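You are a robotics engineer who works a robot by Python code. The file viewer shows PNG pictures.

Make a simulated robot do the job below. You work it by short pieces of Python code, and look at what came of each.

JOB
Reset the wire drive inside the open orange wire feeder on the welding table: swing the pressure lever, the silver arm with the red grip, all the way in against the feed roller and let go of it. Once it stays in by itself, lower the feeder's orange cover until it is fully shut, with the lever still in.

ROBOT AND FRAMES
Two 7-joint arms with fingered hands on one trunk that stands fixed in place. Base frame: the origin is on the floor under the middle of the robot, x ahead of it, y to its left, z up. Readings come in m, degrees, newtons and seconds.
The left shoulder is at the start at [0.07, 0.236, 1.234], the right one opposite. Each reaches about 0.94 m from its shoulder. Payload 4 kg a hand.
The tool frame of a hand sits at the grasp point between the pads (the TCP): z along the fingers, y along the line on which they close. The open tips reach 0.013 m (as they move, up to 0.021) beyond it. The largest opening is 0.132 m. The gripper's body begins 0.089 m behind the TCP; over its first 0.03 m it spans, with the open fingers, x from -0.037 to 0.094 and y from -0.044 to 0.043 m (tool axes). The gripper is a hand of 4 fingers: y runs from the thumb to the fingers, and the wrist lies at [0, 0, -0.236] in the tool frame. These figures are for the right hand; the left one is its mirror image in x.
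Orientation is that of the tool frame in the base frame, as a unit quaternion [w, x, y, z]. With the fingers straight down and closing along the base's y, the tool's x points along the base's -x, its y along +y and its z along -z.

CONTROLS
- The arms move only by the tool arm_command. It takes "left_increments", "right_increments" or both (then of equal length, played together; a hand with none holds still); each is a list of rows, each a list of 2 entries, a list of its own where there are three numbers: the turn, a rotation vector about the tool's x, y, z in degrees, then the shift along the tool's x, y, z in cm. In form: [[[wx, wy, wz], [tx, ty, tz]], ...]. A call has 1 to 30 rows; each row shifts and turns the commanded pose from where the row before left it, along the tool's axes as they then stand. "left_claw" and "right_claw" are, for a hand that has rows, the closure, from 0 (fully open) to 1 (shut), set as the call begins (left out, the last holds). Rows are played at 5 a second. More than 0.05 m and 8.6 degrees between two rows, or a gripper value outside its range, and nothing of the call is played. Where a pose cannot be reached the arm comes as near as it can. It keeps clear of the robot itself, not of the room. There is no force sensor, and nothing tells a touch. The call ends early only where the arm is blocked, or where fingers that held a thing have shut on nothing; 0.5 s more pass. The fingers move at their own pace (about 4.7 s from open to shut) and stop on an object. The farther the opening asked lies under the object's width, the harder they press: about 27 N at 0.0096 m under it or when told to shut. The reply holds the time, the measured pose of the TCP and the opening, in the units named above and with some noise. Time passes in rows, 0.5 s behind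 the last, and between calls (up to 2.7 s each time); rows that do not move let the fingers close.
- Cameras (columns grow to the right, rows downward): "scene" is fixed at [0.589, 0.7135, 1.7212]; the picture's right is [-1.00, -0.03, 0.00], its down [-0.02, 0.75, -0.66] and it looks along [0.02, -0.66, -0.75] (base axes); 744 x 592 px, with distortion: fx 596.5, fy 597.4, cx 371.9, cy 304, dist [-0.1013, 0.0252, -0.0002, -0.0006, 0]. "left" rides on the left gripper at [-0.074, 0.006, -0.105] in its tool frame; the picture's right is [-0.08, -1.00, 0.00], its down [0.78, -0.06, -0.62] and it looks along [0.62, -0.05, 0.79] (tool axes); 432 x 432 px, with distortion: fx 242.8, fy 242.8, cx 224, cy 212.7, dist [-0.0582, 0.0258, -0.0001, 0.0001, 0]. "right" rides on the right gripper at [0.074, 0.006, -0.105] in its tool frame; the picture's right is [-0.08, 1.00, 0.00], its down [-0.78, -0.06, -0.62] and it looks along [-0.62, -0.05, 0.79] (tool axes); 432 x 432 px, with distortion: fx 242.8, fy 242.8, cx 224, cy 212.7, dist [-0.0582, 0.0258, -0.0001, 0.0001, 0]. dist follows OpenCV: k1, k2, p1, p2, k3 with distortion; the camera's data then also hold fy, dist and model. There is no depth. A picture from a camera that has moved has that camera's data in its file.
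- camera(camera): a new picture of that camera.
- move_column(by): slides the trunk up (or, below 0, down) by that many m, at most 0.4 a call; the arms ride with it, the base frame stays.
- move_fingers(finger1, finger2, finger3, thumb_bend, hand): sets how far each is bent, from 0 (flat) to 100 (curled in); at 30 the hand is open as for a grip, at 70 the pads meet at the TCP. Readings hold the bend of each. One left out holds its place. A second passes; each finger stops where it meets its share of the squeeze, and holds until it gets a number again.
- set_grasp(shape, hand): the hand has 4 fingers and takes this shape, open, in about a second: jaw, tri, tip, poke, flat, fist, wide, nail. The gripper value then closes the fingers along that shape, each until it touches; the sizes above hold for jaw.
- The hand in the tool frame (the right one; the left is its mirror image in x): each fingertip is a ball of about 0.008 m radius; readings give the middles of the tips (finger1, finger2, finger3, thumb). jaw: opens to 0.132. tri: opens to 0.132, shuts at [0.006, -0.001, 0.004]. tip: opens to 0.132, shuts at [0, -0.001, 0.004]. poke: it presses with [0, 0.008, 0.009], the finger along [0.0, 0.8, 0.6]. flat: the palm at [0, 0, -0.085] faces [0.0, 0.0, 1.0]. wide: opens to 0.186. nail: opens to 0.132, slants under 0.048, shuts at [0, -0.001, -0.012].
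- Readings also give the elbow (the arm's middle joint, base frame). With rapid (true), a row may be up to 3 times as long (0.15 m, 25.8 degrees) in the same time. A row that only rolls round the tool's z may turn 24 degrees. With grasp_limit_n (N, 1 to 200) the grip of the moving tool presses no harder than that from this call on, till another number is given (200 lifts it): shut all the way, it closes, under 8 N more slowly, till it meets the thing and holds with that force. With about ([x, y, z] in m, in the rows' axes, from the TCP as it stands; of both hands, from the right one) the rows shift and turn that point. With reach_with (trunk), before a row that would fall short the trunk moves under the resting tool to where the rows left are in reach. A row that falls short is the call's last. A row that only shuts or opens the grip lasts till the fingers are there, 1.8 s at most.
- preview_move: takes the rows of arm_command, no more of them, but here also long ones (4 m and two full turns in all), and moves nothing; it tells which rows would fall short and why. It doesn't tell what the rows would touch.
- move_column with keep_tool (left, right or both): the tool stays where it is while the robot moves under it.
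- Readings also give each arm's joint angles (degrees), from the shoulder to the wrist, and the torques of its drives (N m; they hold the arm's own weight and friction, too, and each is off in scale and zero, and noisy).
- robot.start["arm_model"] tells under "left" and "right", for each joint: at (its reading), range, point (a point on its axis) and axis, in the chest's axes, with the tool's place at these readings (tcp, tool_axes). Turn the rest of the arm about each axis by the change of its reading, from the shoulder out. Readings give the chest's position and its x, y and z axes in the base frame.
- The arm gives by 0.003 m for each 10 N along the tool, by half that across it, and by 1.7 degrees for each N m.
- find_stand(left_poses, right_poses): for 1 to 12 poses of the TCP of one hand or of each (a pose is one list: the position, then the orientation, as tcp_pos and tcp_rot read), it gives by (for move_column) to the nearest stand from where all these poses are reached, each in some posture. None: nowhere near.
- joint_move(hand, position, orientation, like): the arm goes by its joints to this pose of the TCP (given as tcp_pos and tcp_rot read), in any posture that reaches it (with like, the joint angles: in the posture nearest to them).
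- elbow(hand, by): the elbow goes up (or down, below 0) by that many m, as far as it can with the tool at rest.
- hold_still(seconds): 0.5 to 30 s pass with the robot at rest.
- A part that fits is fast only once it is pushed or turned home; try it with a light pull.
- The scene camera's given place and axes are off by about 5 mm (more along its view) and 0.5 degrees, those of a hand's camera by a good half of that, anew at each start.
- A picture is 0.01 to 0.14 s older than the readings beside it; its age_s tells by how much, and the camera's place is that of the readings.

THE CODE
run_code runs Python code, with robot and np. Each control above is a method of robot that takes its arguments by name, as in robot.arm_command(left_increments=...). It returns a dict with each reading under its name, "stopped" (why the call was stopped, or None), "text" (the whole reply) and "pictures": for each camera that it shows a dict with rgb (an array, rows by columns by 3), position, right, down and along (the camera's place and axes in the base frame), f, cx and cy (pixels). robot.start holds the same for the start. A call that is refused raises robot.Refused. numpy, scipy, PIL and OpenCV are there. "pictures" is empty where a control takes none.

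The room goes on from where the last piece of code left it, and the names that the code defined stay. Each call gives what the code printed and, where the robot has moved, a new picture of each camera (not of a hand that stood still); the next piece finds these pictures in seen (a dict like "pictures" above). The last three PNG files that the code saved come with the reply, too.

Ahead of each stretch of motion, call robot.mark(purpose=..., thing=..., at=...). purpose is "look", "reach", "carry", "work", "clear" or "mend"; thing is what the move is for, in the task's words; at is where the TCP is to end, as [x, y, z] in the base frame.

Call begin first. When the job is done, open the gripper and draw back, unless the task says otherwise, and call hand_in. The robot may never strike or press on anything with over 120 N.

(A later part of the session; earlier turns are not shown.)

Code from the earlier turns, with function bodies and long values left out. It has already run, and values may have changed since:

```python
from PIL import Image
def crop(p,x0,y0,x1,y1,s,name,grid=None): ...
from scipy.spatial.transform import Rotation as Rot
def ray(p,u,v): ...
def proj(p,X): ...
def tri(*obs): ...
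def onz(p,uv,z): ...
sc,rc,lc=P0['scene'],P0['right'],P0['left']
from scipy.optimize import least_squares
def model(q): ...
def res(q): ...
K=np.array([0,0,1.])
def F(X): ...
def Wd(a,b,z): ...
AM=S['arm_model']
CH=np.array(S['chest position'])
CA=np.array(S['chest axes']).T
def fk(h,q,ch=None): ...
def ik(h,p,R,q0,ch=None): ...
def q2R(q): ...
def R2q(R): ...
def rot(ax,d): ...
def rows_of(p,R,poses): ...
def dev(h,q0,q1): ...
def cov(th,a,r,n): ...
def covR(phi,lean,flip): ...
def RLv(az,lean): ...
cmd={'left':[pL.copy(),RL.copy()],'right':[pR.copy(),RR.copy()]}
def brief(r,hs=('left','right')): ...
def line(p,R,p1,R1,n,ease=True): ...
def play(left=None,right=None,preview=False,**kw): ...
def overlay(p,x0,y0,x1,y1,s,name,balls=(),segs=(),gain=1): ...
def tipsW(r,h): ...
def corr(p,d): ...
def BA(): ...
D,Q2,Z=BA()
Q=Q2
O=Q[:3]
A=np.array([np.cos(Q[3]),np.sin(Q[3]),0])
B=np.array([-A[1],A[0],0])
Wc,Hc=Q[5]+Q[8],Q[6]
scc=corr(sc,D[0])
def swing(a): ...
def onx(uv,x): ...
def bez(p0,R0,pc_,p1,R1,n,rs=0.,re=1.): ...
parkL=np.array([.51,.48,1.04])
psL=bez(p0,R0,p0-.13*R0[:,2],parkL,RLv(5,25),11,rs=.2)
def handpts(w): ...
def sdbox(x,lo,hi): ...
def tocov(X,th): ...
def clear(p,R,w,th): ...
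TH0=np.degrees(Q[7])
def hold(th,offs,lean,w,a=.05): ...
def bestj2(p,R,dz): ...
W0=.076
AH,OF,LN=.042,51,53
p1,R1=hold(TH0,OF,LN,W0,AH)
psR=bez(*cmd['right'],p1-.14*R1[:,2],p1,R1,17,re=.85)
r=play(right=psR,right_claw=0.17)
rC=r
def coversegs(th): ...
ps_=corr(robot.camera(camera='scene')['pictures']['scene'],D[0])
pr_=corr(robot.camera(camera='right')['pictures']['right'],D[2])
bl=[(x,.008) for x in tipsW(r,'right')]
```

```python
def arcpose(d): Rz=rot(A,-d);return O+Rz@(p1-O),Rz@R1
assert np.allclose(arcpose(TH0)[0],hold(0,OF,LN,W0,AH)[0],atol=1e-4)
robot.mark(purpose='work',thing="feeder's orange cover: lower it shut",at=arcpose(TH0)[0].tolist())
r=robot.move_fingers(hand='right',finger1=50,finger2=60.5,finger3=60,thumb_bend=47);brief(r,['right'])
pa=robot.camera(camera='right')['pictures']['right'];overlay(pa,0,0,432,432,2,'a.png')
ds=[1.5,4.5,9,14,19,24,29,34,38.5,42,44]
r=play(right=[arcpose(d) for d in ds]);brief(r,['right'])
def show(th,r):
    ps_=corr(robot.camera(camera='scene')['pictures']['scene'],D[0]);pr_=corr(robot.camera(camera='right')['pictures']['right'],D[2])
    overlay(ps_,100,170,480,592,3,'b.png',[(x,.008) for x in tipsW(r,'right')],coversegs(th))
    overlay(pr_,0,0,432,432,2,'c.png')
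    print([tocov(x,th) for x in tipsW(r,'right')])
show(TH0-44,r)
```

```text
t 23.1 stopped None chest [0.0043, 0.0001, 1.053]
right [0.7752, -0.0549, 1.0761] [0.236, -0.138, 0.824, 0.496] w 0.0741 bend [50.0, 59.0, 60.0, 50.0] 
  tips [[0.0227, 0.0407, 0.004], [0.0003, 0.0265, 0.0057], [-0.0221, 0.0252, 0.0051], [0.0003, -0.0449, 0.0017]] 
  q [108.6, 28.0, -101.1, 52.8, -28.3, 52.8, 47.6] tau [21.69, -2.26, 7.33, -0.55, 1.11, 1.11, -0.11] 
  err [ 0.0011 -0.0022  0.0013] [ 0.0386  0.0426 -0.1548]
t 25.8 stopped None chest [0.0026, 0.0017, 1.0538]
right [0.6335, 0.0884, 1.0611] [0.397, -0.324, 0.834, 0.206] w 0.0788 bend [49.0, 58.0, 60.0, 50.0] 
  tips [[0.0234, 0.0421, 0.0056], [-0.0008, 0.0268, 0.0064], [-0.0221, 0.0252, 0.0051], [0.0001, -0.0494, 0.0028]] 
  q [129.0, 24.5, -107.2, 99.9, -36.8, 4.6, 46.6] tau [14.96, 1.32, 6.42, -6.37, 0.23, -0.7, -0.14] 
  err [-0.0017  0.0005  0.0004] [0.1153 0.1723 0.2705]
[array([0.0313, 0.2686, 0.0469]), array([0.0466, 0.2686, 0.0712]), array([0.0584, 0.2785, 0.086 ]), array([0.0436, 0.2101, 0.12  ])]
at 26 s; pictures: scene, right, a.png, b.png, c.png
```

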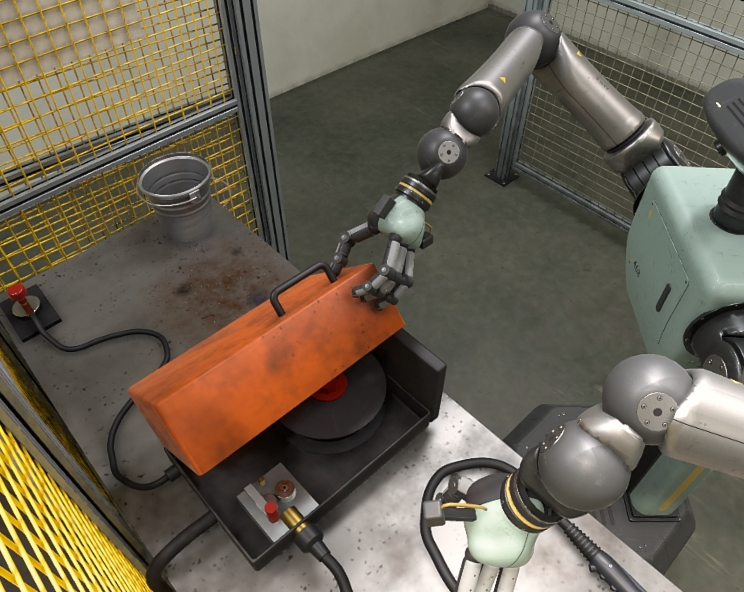

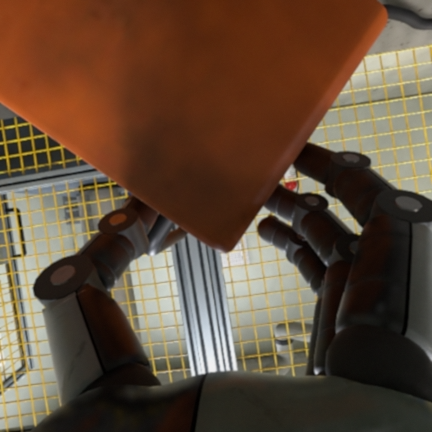

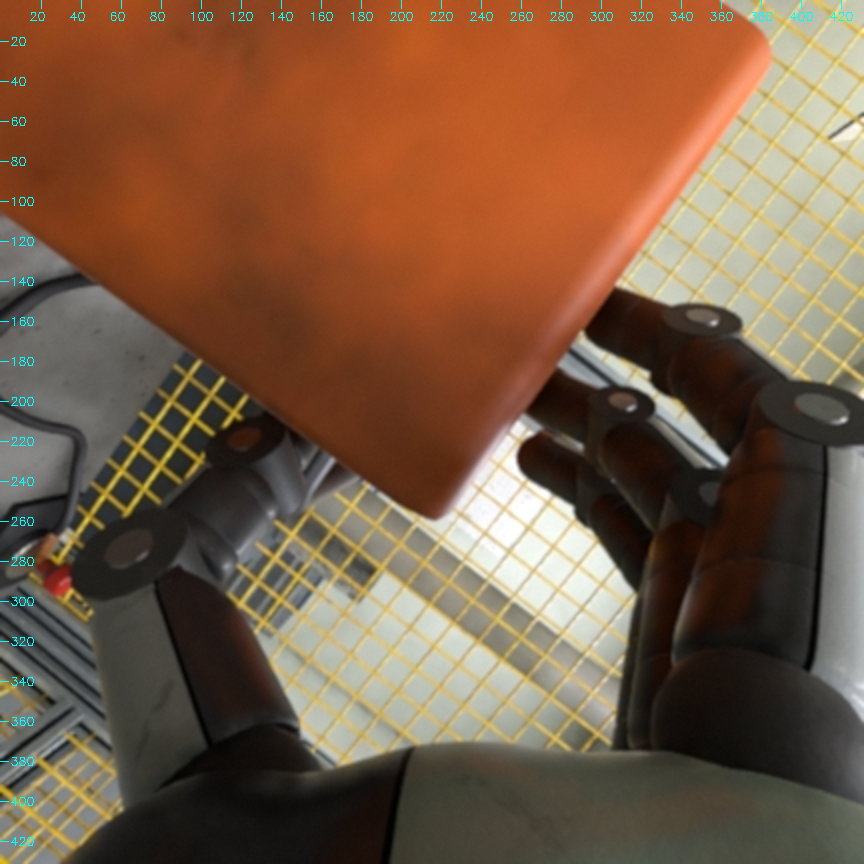

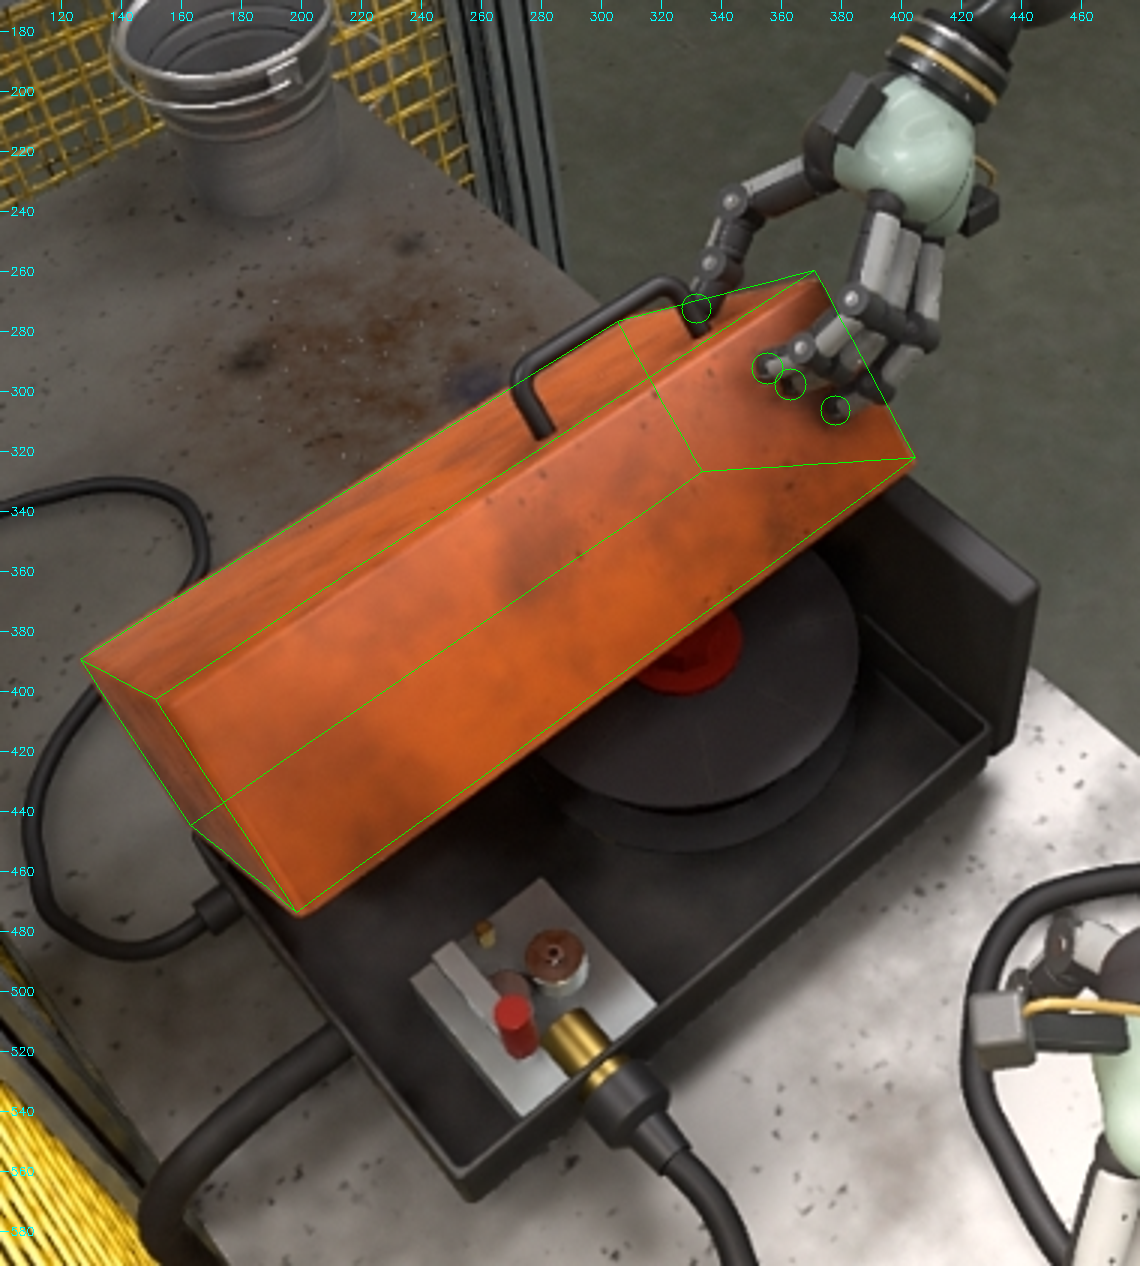

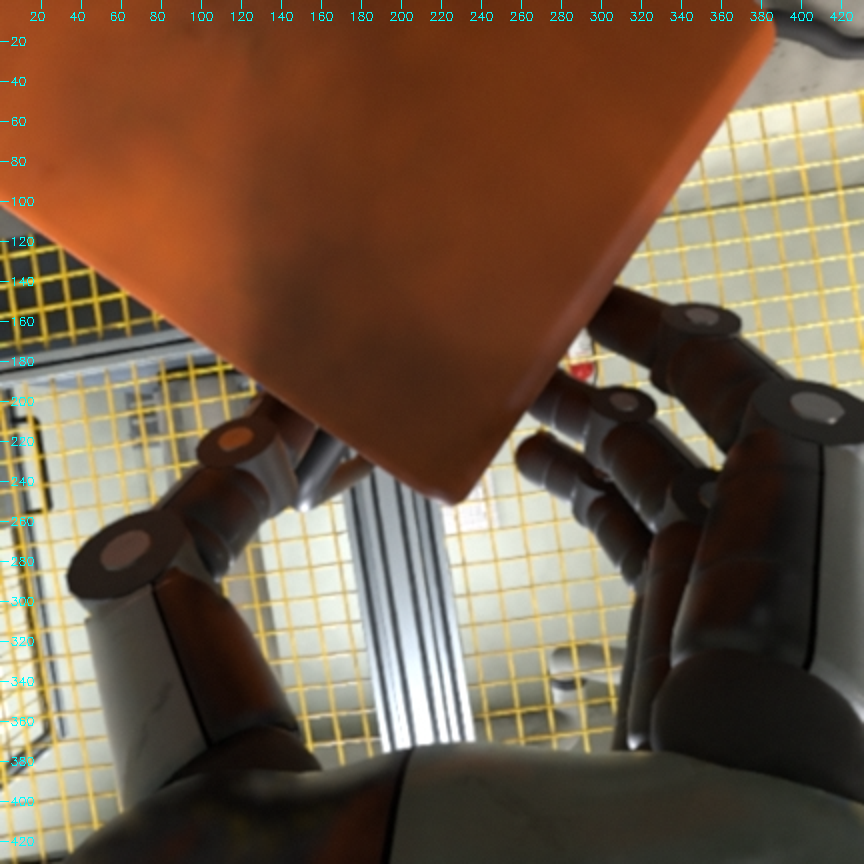

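```python
def axes(h,q):
    m=AM[h];R=np.eye(3);o=[]
    for i in range(7):
        ax=np.array(m['axis'][i]);o.append(CA@R@ax);R=R@Rot.from_rotvec(ax*np.radians(q[i]-m['at'][i])).as_matrix()
    return o
def wr(r):
    q=r['right_joint angles'];p,R,pts=fk('right',q,np.array(r['chest position']));ax=axes('right',q)
    for j,ml in ((4,2.3),(5,2.0)):
        g=-ml*np.cross(R[:,2],-K)@ax[j];J=np.cross(ax[j],p-pts[j])
        print(j+1,'tau',r['right_joint torques'][j],'gravity about',round(g,2),'lever (a,b,z)',np.array([J@A,J@B,J[2]]))
wr(rC);wr(r);rD=r
p=robot.camera(camera='scene')['pictures']['scene'];pc=corr(p,D[0])
for th in (41,42,43,44): print(th,proj(pc,[cov(th,0,Wc,0),cov(th,Q[4],Wc,0),cov(th,0,Wc,Hc)]).round(1).tolist())
print(play(right=[arcpose(d) for d in np.linspace(47,90,12)],preview=True))
```

```text
5 tau 1.45 gravity about 1.26 lever (a,b,z) [0.0892 0.0182 0.2012]
6 tau 0.11 gravity about 0.23 lever (a,b,z) [-0.1051  0.21    0.0276]
5 tau 0.23 gravity about 1.4 lever (a,b,z) [0.1287 0.2135 0.1912]
6 tau -0.7 gravity about -1.04 lever (a,b,z) [-0.1038  0.173  -0.1232]
41 [[408.2, 328.9], [203.6, 481.1], [376.7, 266.5]]
42 [[407.0, 326.4], [201.7, 478.4], [374.7, 263.9]]
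43 [[405.7, 323.9], [199.9, 475.6], [372.7, 261.4]]
44 [[404.3, 321.4], [198.0, 472.8], [370.6, 259.0]]
every row is in reach
right fingertips at the last pose, as now bent (base frame): [[0.519, 0.189, 0.862], [0.529, 0.199, 0.885], [0.531, 0.216, 0.901], [0.566, 0.157, 0.937]]
at 26 s; pictures: scene
```

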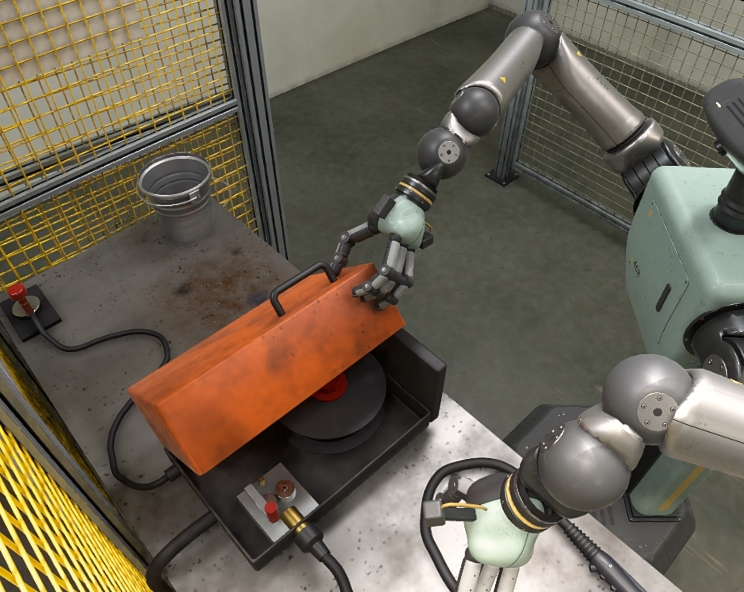

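```python
ds=[46,50,55,60,65,70,74.5,78.5,81.5,84,85.8,87.2,88.2,88.8]
robot.mark(purpose='work',thing="feeder's orange cover: lower it shut",at=arcpose(ds[-1])[0].tolist())
r=play(right=[arcpose(d) for d in ds]);brief(r,['right']);wr(r);rE=r
show(0,r)
pl=corr(robot.camera(camera='left')['pictures']['left'],D[1]);overlay(pl,270,0,432,240,5,'a.png',gain=1.5)
```

```text
t 29.1 stopped None chest [0.002, 0.0025, 1.054]
right [0.5381, 0.1844, 0.9119] [0.505, -0.46, 0.72, -0.12] w 0.0845 bend [46.0, 61.0, 60.0, 50.0] 
  tips [[0.0233, 0.0482, 0.0043], [-0.0001, 0.0237, 0.0048], [-0.0221, 0.0252, 0.0051], [0.0001, -0.0494, 0.0028]] 
  q [128.9, -15.6, -112.3, 109.0, -65.6, -34.8, 63.8] tau [11.57, 8.77, 1.79, -4.84, -1.71, 0.05, -0.27] 
  err [-0.0031  0.0014  0.0022] [0.4389 0.1632 0.1714]
5 tau -1.71 gravity about -0.56 lever (a,b,z) [ 0.0722  0.2501 -0.081 ]
6 tau 0.05 gravity about -1.67 lever (a,b,z) [-0.1264 -0.0276 -0.1979]
[array([0.0303, 0.2767, 0.0417]), array([0.0447, 0.2696, 0.0715]), array([0.0581, 0.2819, 0.084 ]), array([0.043, 0.214, 0.119])]
at 29 s; pictures: scene, right, b.png, c.png, a.png
```

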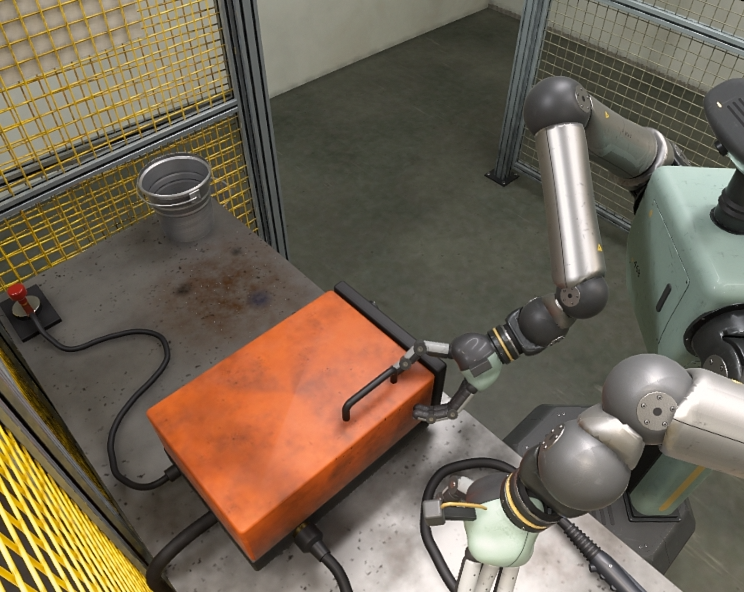

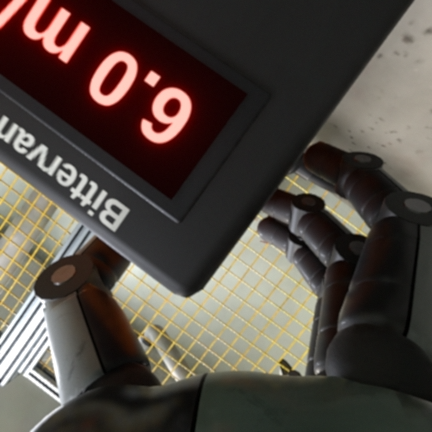

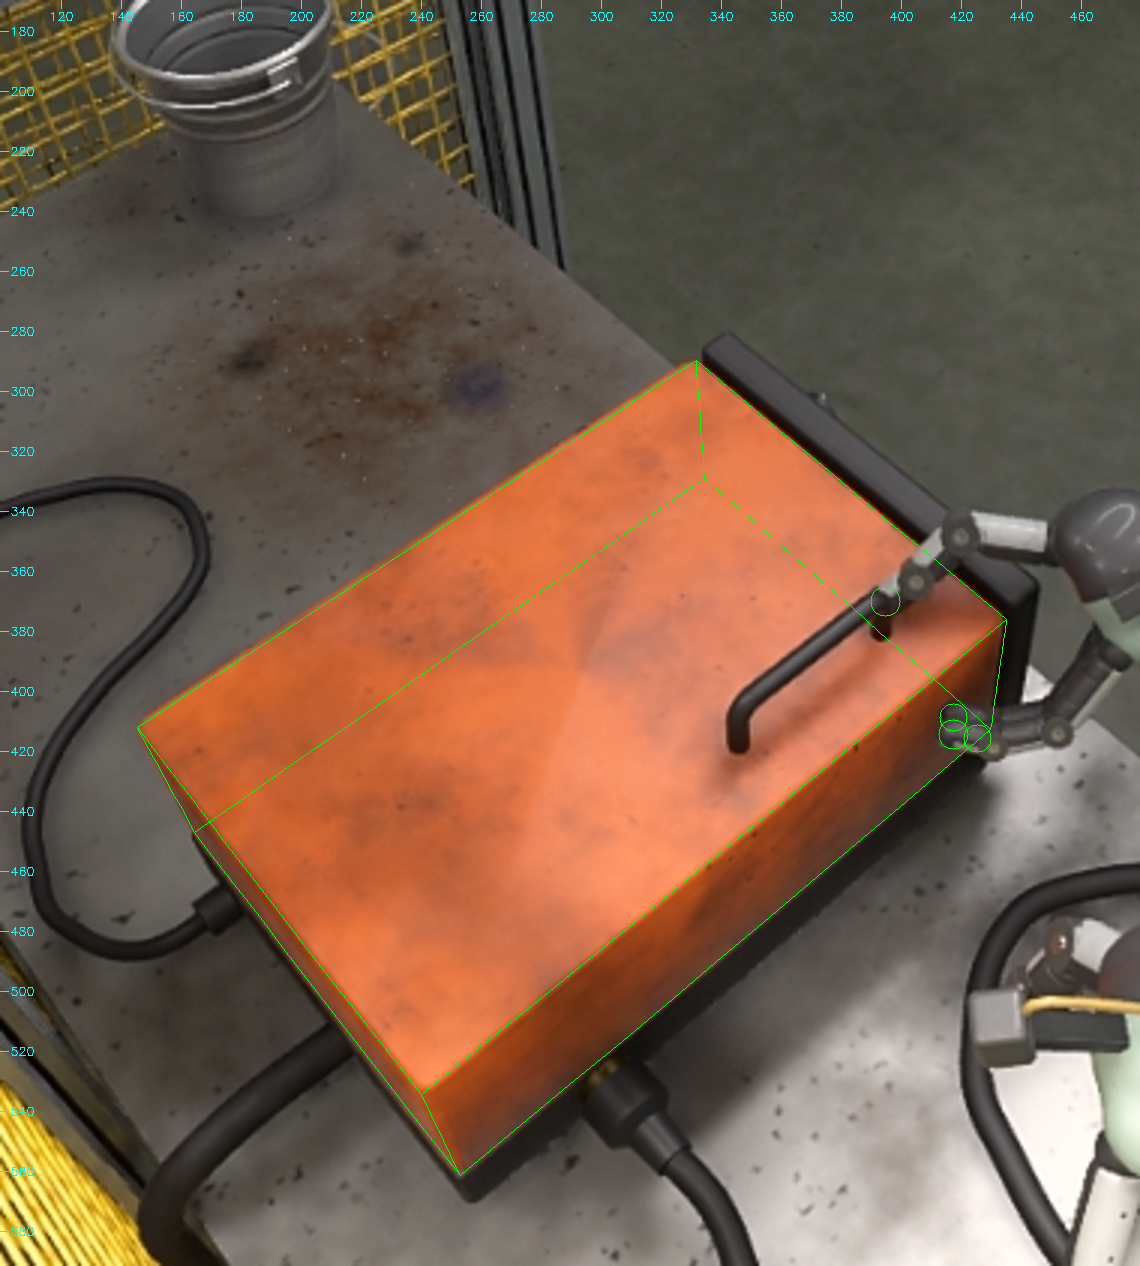

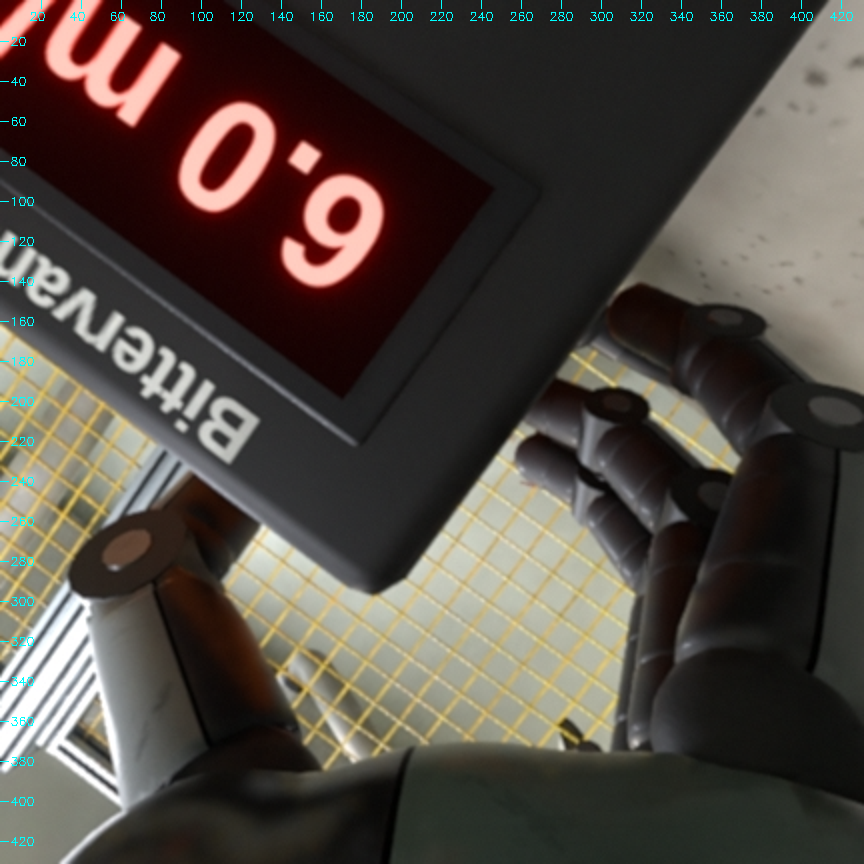

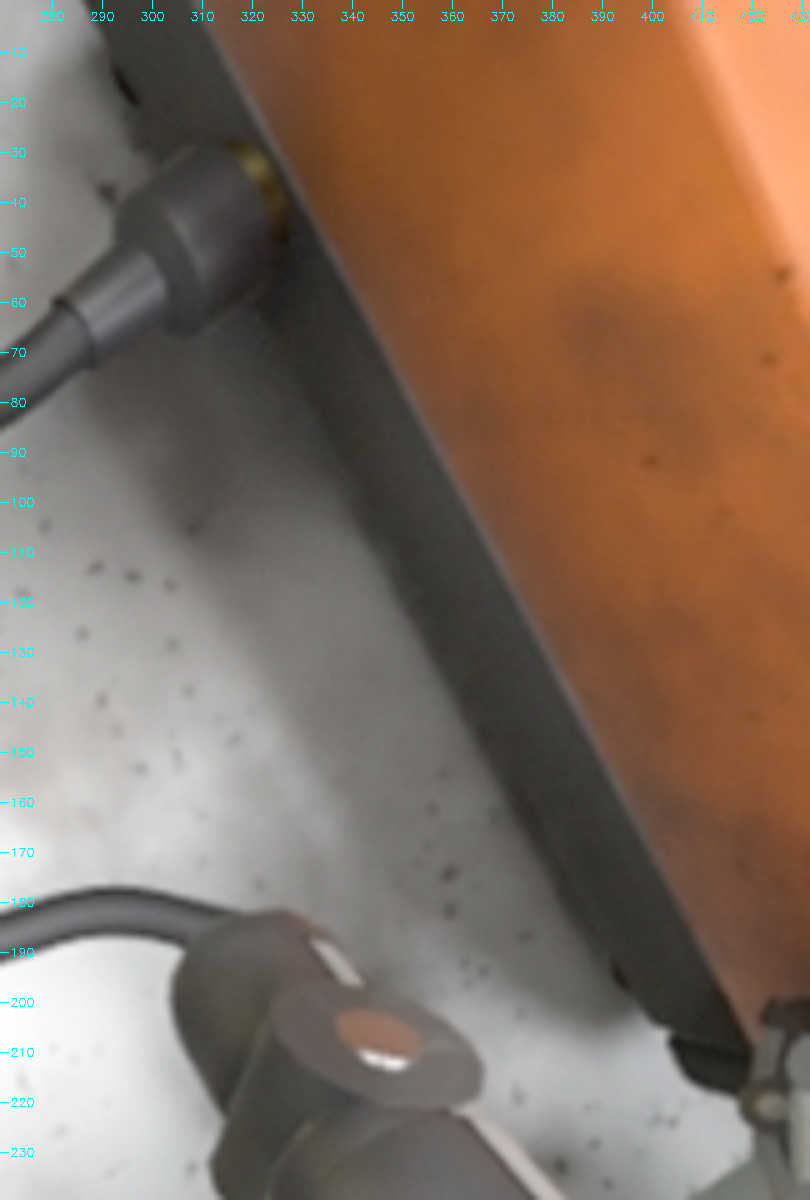

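```python
print(seen.keys())
def avg(cam,n=5):
    ps=[robot.camera(camera=cam)['pictures'][cam] for _ in range(n)];p=dict(ps[0]);p['rgb']=np.mean([x['rgb'] for x in ps],0).astype(np.uint8);p['position']=np.mean([x['position'] for x in ps],0);return p
sN=avg('scene');lN=avg('left')
ims=[]
for p in (sc,sN):
    overlay(p,225,520,285,580,10,'t.png',gain=1.6);ims.append(np.array(Image.open('t.png')))
Image.fromarray(np.hstack(ims)).save('a.png')
ims=[]
for p in (sc,sN):
    overlay(p,400,345,460,405,10,'t.png',gain=1.6);ims.append(np.array(Image.open('t.png')))
Image.fromarray(np.hstack(ims)).save('b.png')
lNc=corr(lN,D[1])
overlay(lNc,300,10,400,110,10,'c.png',segs=[(cov(t,.27,Wc,0),cov(t,.25,Wc,0)) for t in (0,2)]+[(cov(t,.2,Wc,0),cov(t,.18,Wc,0)) for t in (0,2)],gain=1.8)
import os;os.remove('t.png')
Rm=q2R(rE['right_tcp_rot']);print('panel corner in tool frame',[Rm.T@(Z[k]-np.array(rE['right_tcp_pos'])) for k in('p3','p4')])
```

```text
dict_keys(['scene', 'right', 'left'])
panel corner in tool frame [array([ 0.0199, -0.0107, -0.071 ]), array([ 0.0083, -0.0116, -0.0551])]
at 29 s; pictures: a.png, b.png, c.png
```

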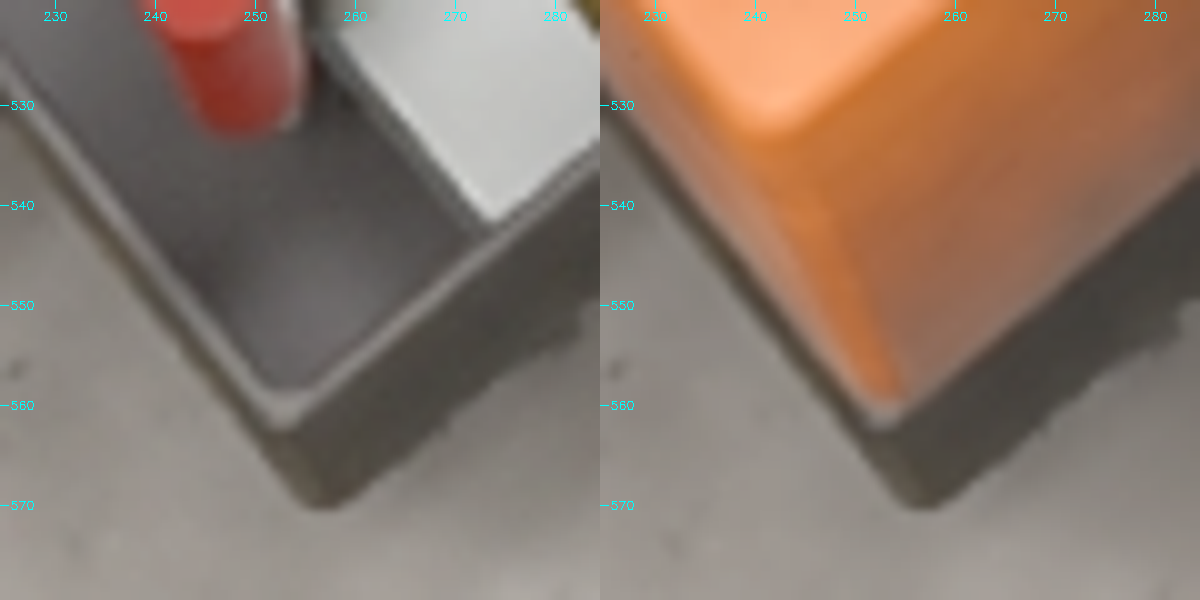

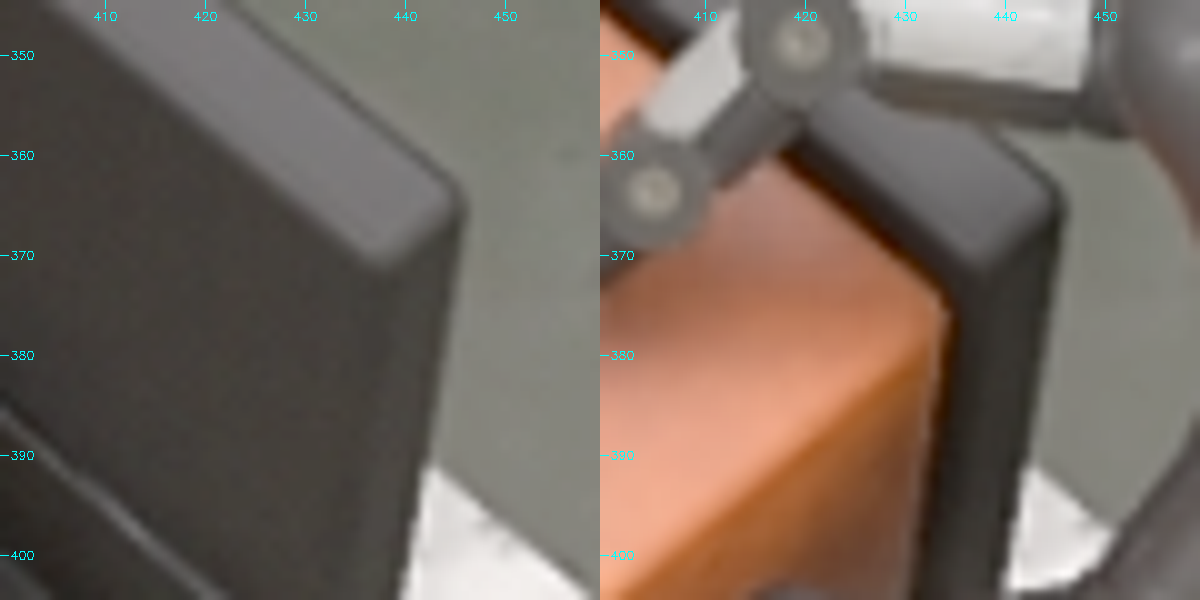

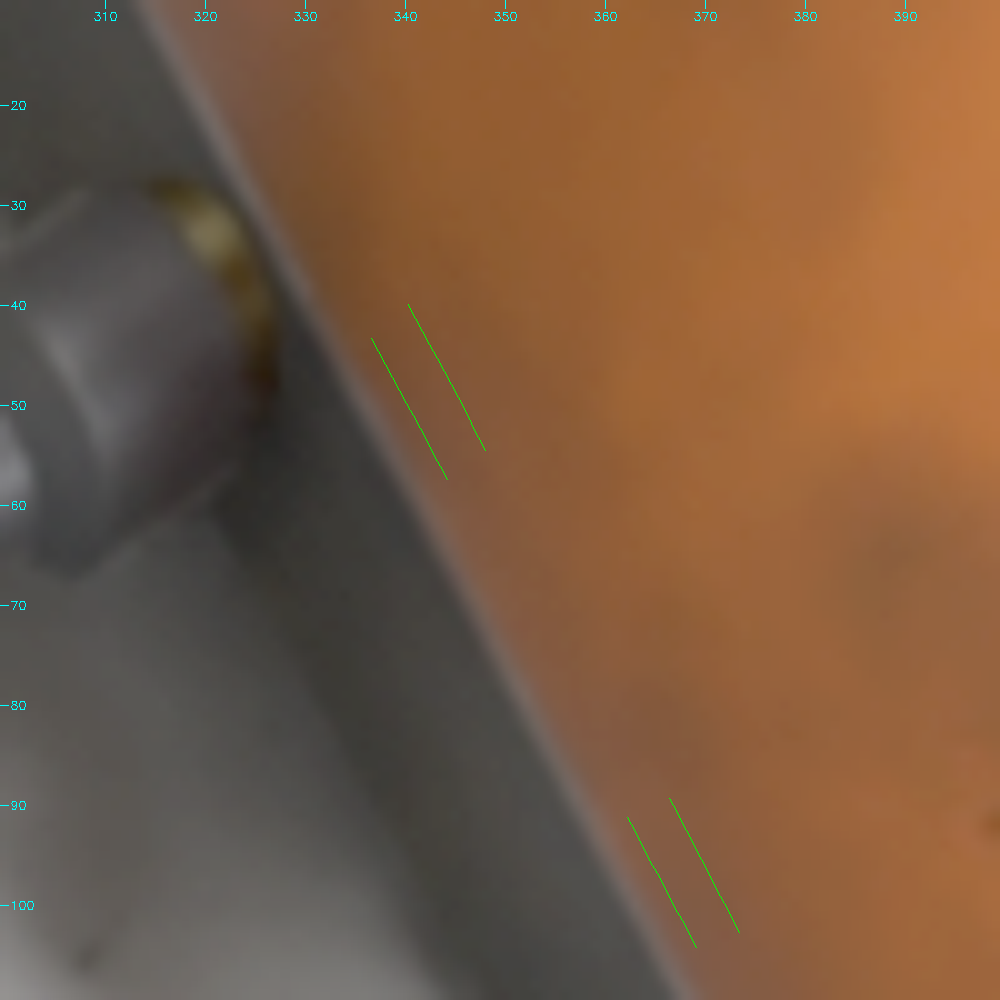

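```python
from scipy.ndimage import map_coordinates as mc
def prof(p,X): uv=proj(p,X);return np.stack([mc(p['rgb'][...,c].astype(float),[uv[:,1],uv[:,0]],order=1) for c in range(3)],1)
def cross(s,v):
    h=(v[:4].mean()+v[-4:].mean())/2;i=np.where(np.diff(np.sign(v-h)))[0][0];return s[i]+(h-v[i])/(v[i+1]-v[i])*(s[1]-s[0])
sNc=corr(sN,D[0]);bs=np.linspace(.025,.17,25)
s=np.linspace(-.006,.007,40);e1=[cross(s,prof(sNc,[Wd(a,b,.937) for a in s])[:,0]) for b in bs]
bs2=np.linspace(.025,.25,35);s=np.linspace(-.015,-.001,40);e2=[cross(s,prof(scc,[Wd(a,b,.939) for a in s]).mean(1)) for b in bs2]
k1,k2=np.polyfit(bs,e1,1),np.polyfit(bs2,e2,1);c=F(scc['position'])
print(k1,k2,'cover angle deg',-np.degrees((k1[0]-k2[0])*(c[2]-.937)/c[0]))
zs=np.arange(.805,.835,.0015)
pr=np.mean([prof(lNc,[Wd(a,Wc,z) for z in zs]) for a in np.linspace(.2,.25,30)],0)
for z,v in zip(zs,pr):print(round(z,4),v.round(0))
```

```text
[0.0001 0.0008] [ 0.0001 -0.0068] cover angle deg -0.0028863654570720288
0.805 [27. 25. 23.]
0.8065 [27. 26. 24.]
0.808 [27. 26. 23.]
0.8095 [27. 25. 23.]
0.811 [29. 27. 25.]
0.8125 [35. 31. 28.]
0.814 [46. 38. 34.]
0.8155 [57. 44. 37.]
0.817 [65. 45. 36.]
0.8185 [70. 43. 31.]
0.82 [72. 41. 27.]
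0.8215 [74. 40. 25.]
0.823 [75. 40. 23.]
0.8245 [76. 39. 22.]
0.826 [76. 39. 22.]
0.8275 [77. 39. 21.]
0.829 [78. 39. 21.]
0.8305 [79. 39. 21.]
0.832 [80. 39. 20.]
0.8335 [81. 40. 20.]
at 29 s; pictures: none, as the robot has not moved
```

```python
p0,R0=cmd['right'];pe=Wd(-.05,.235,1.05)
psE=bez(p0,R0,p0-.025*A+.03*B+.06*K,pe,covR(66,50,0),10,rs=.1)
cl=[min(clear(p,R,.10,0).values()) for p,R in psE];print(cl)
t=play(right=psE,preview=True);print(t)
if 'every row' in t and min(cl)>.004:
    robot.mark(purpose='clear',thing="feeder's orange cover: let go and draw back",at=pe.tolist())
    r=play(right=[(p0,R0)]+psE,right_claw=0.0);brief(r)
    sN2=avg('scene');sNc2=corr(sN2,D[0]);s=np.linspace(-.006,.007,40)
    k1=np.polyfit(bs,[cross(s,prof(sNc2,[Wd(a,b,.937) for a in s])[:,0]) for b in bs],1);print('cover angle',-np.degrees((k1[0]-k2[0])*(c[2]-.937)/c[0]))
    lN2=avg('left');lN2.update({k:lNc[k] for k in('position','right','down','along')})
    print(np.mean([prof(lN2,[Wd(a,Wc,z) for z in zs]) for a in np.linspace(.2,.25,30)],0)[:,0].round(0),pr[:,0].round(0))
    overlay(sN2,120,250,480,592,3,'a.png')
```

```text
[0.0107, 0.0177, 0.0228, 0.0253, 0.0234, 0.0225, 0.0284, 0.0416, 0.0562, 0.0672]
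every row is in reach
right fingertips at the last pose, as now bent (base frame): [[0.452, 0.124, 1.013], [0.472, 0.123, 1.039], [0.477, 0.139, 1.054], [0.517, 0.075, 1.07]]
t 33.9 stopped None chest [0.0026, 0.0029, 1.0549]
left [0.511, 0.4796, 1.0388] [0.217, -0.039, 0.975, 0.008] w 0.0884 bend [2.0, 42.0, 2.0, 43.0] 
  tips [[-0.0231, 0.1021, -0.0122], [0.0001, 0.0536, 0.0053], [0.0232, 0.1023, -0.013], [-0.0003, -0.0556, 0.0042]] 
  q [1.7, 126.1, 15.1, 104.4, -69.9, 26.7, -144.0] tau [8.24, 11.08, 5.58, -4.46, 0.62, -0.46, 0.02] 
  err [ 0.001  -0.0004 -0.0012] [-0.0681 -0.0979 -0.4356]
right [0.4847, 0.1057, 1.053] [0.456, -0.419, 0.785, -0.018] w 0.1321 bend [30.0, 30.0, 30.0, 30.0] 
  tips [[0.0226, 0.0747, 0.0049], [-0.0001, 0.0745, 0.0061], [-0.0226, 0.0741, 0.0042], [0.0001, -0.0759, 0.0038]] 
  q [138.7, 11.6, -92.8, 123.1, -69.0, -11.5, 62.8] tau [11.51, 4.66, 5.55, -6.19, -0.18, -0.72, -0.14] 
  err [-0.0016 -0.002   0.003 ] [-0.0218 -0.3023  0.1229]
cover angle -0.01598147134488518
[27. 27. 26. 27. 29. 37. 48. 59. 65. 69. 71. 73. 73. 74. 75. 76. 77. 78.
 79. 80.] [27. 27. 27. 27. 29. 35. 46. 57. 65. 70. 72. 74. 75. 76. 76. 77. 78. 79.
 80. 81.]
at 34 s; pictures: scene, right, a.png
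```

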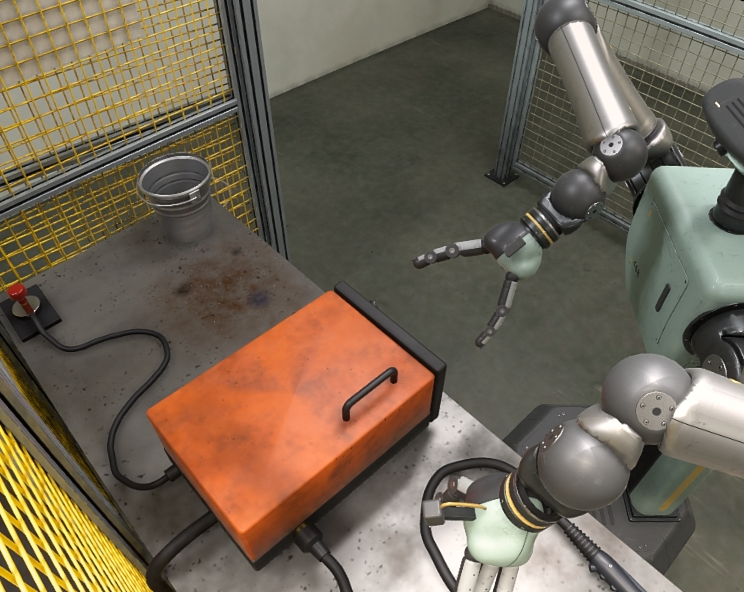

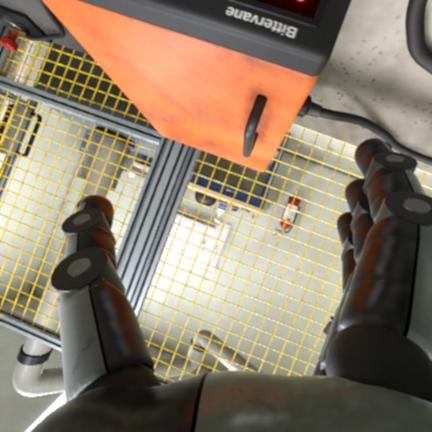

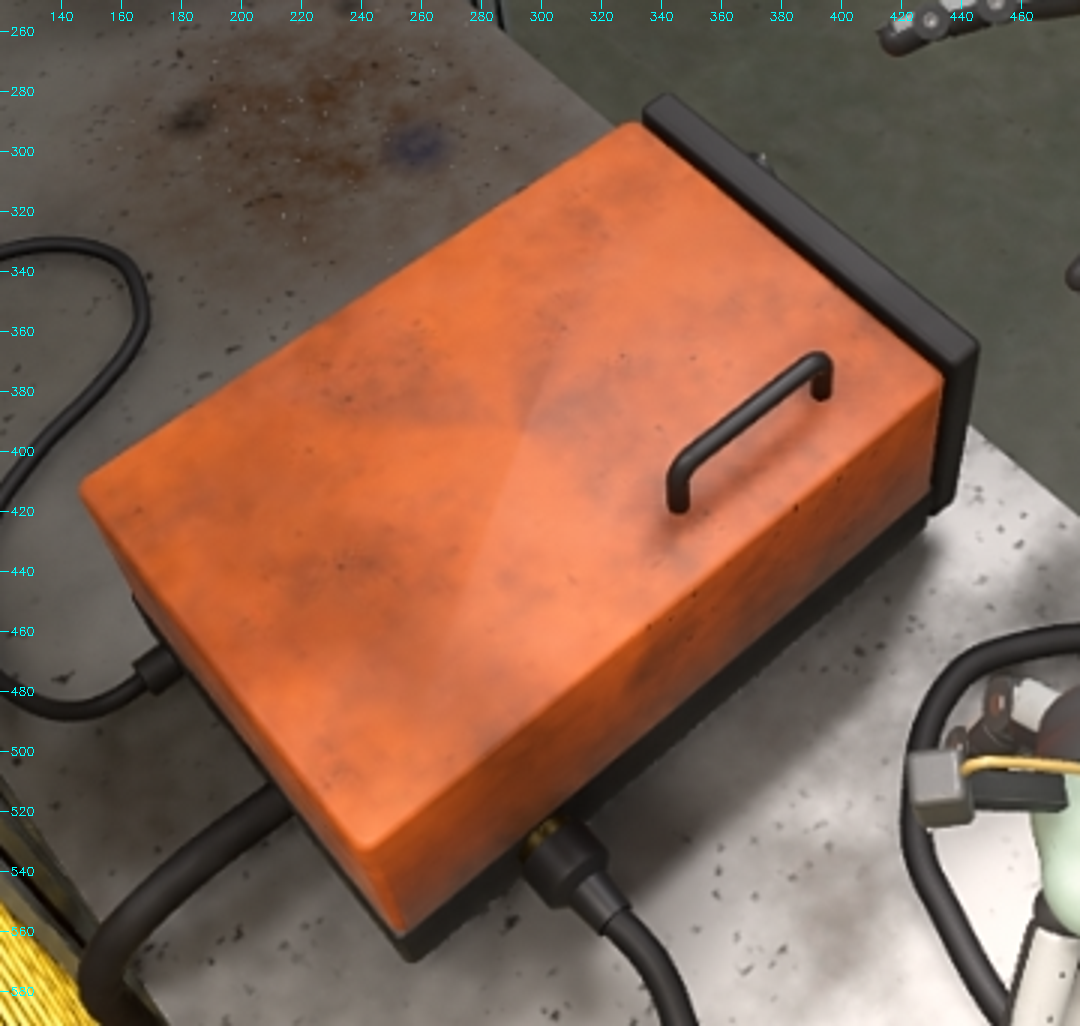

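Request:
hand_in()

```text
Handed in.
```

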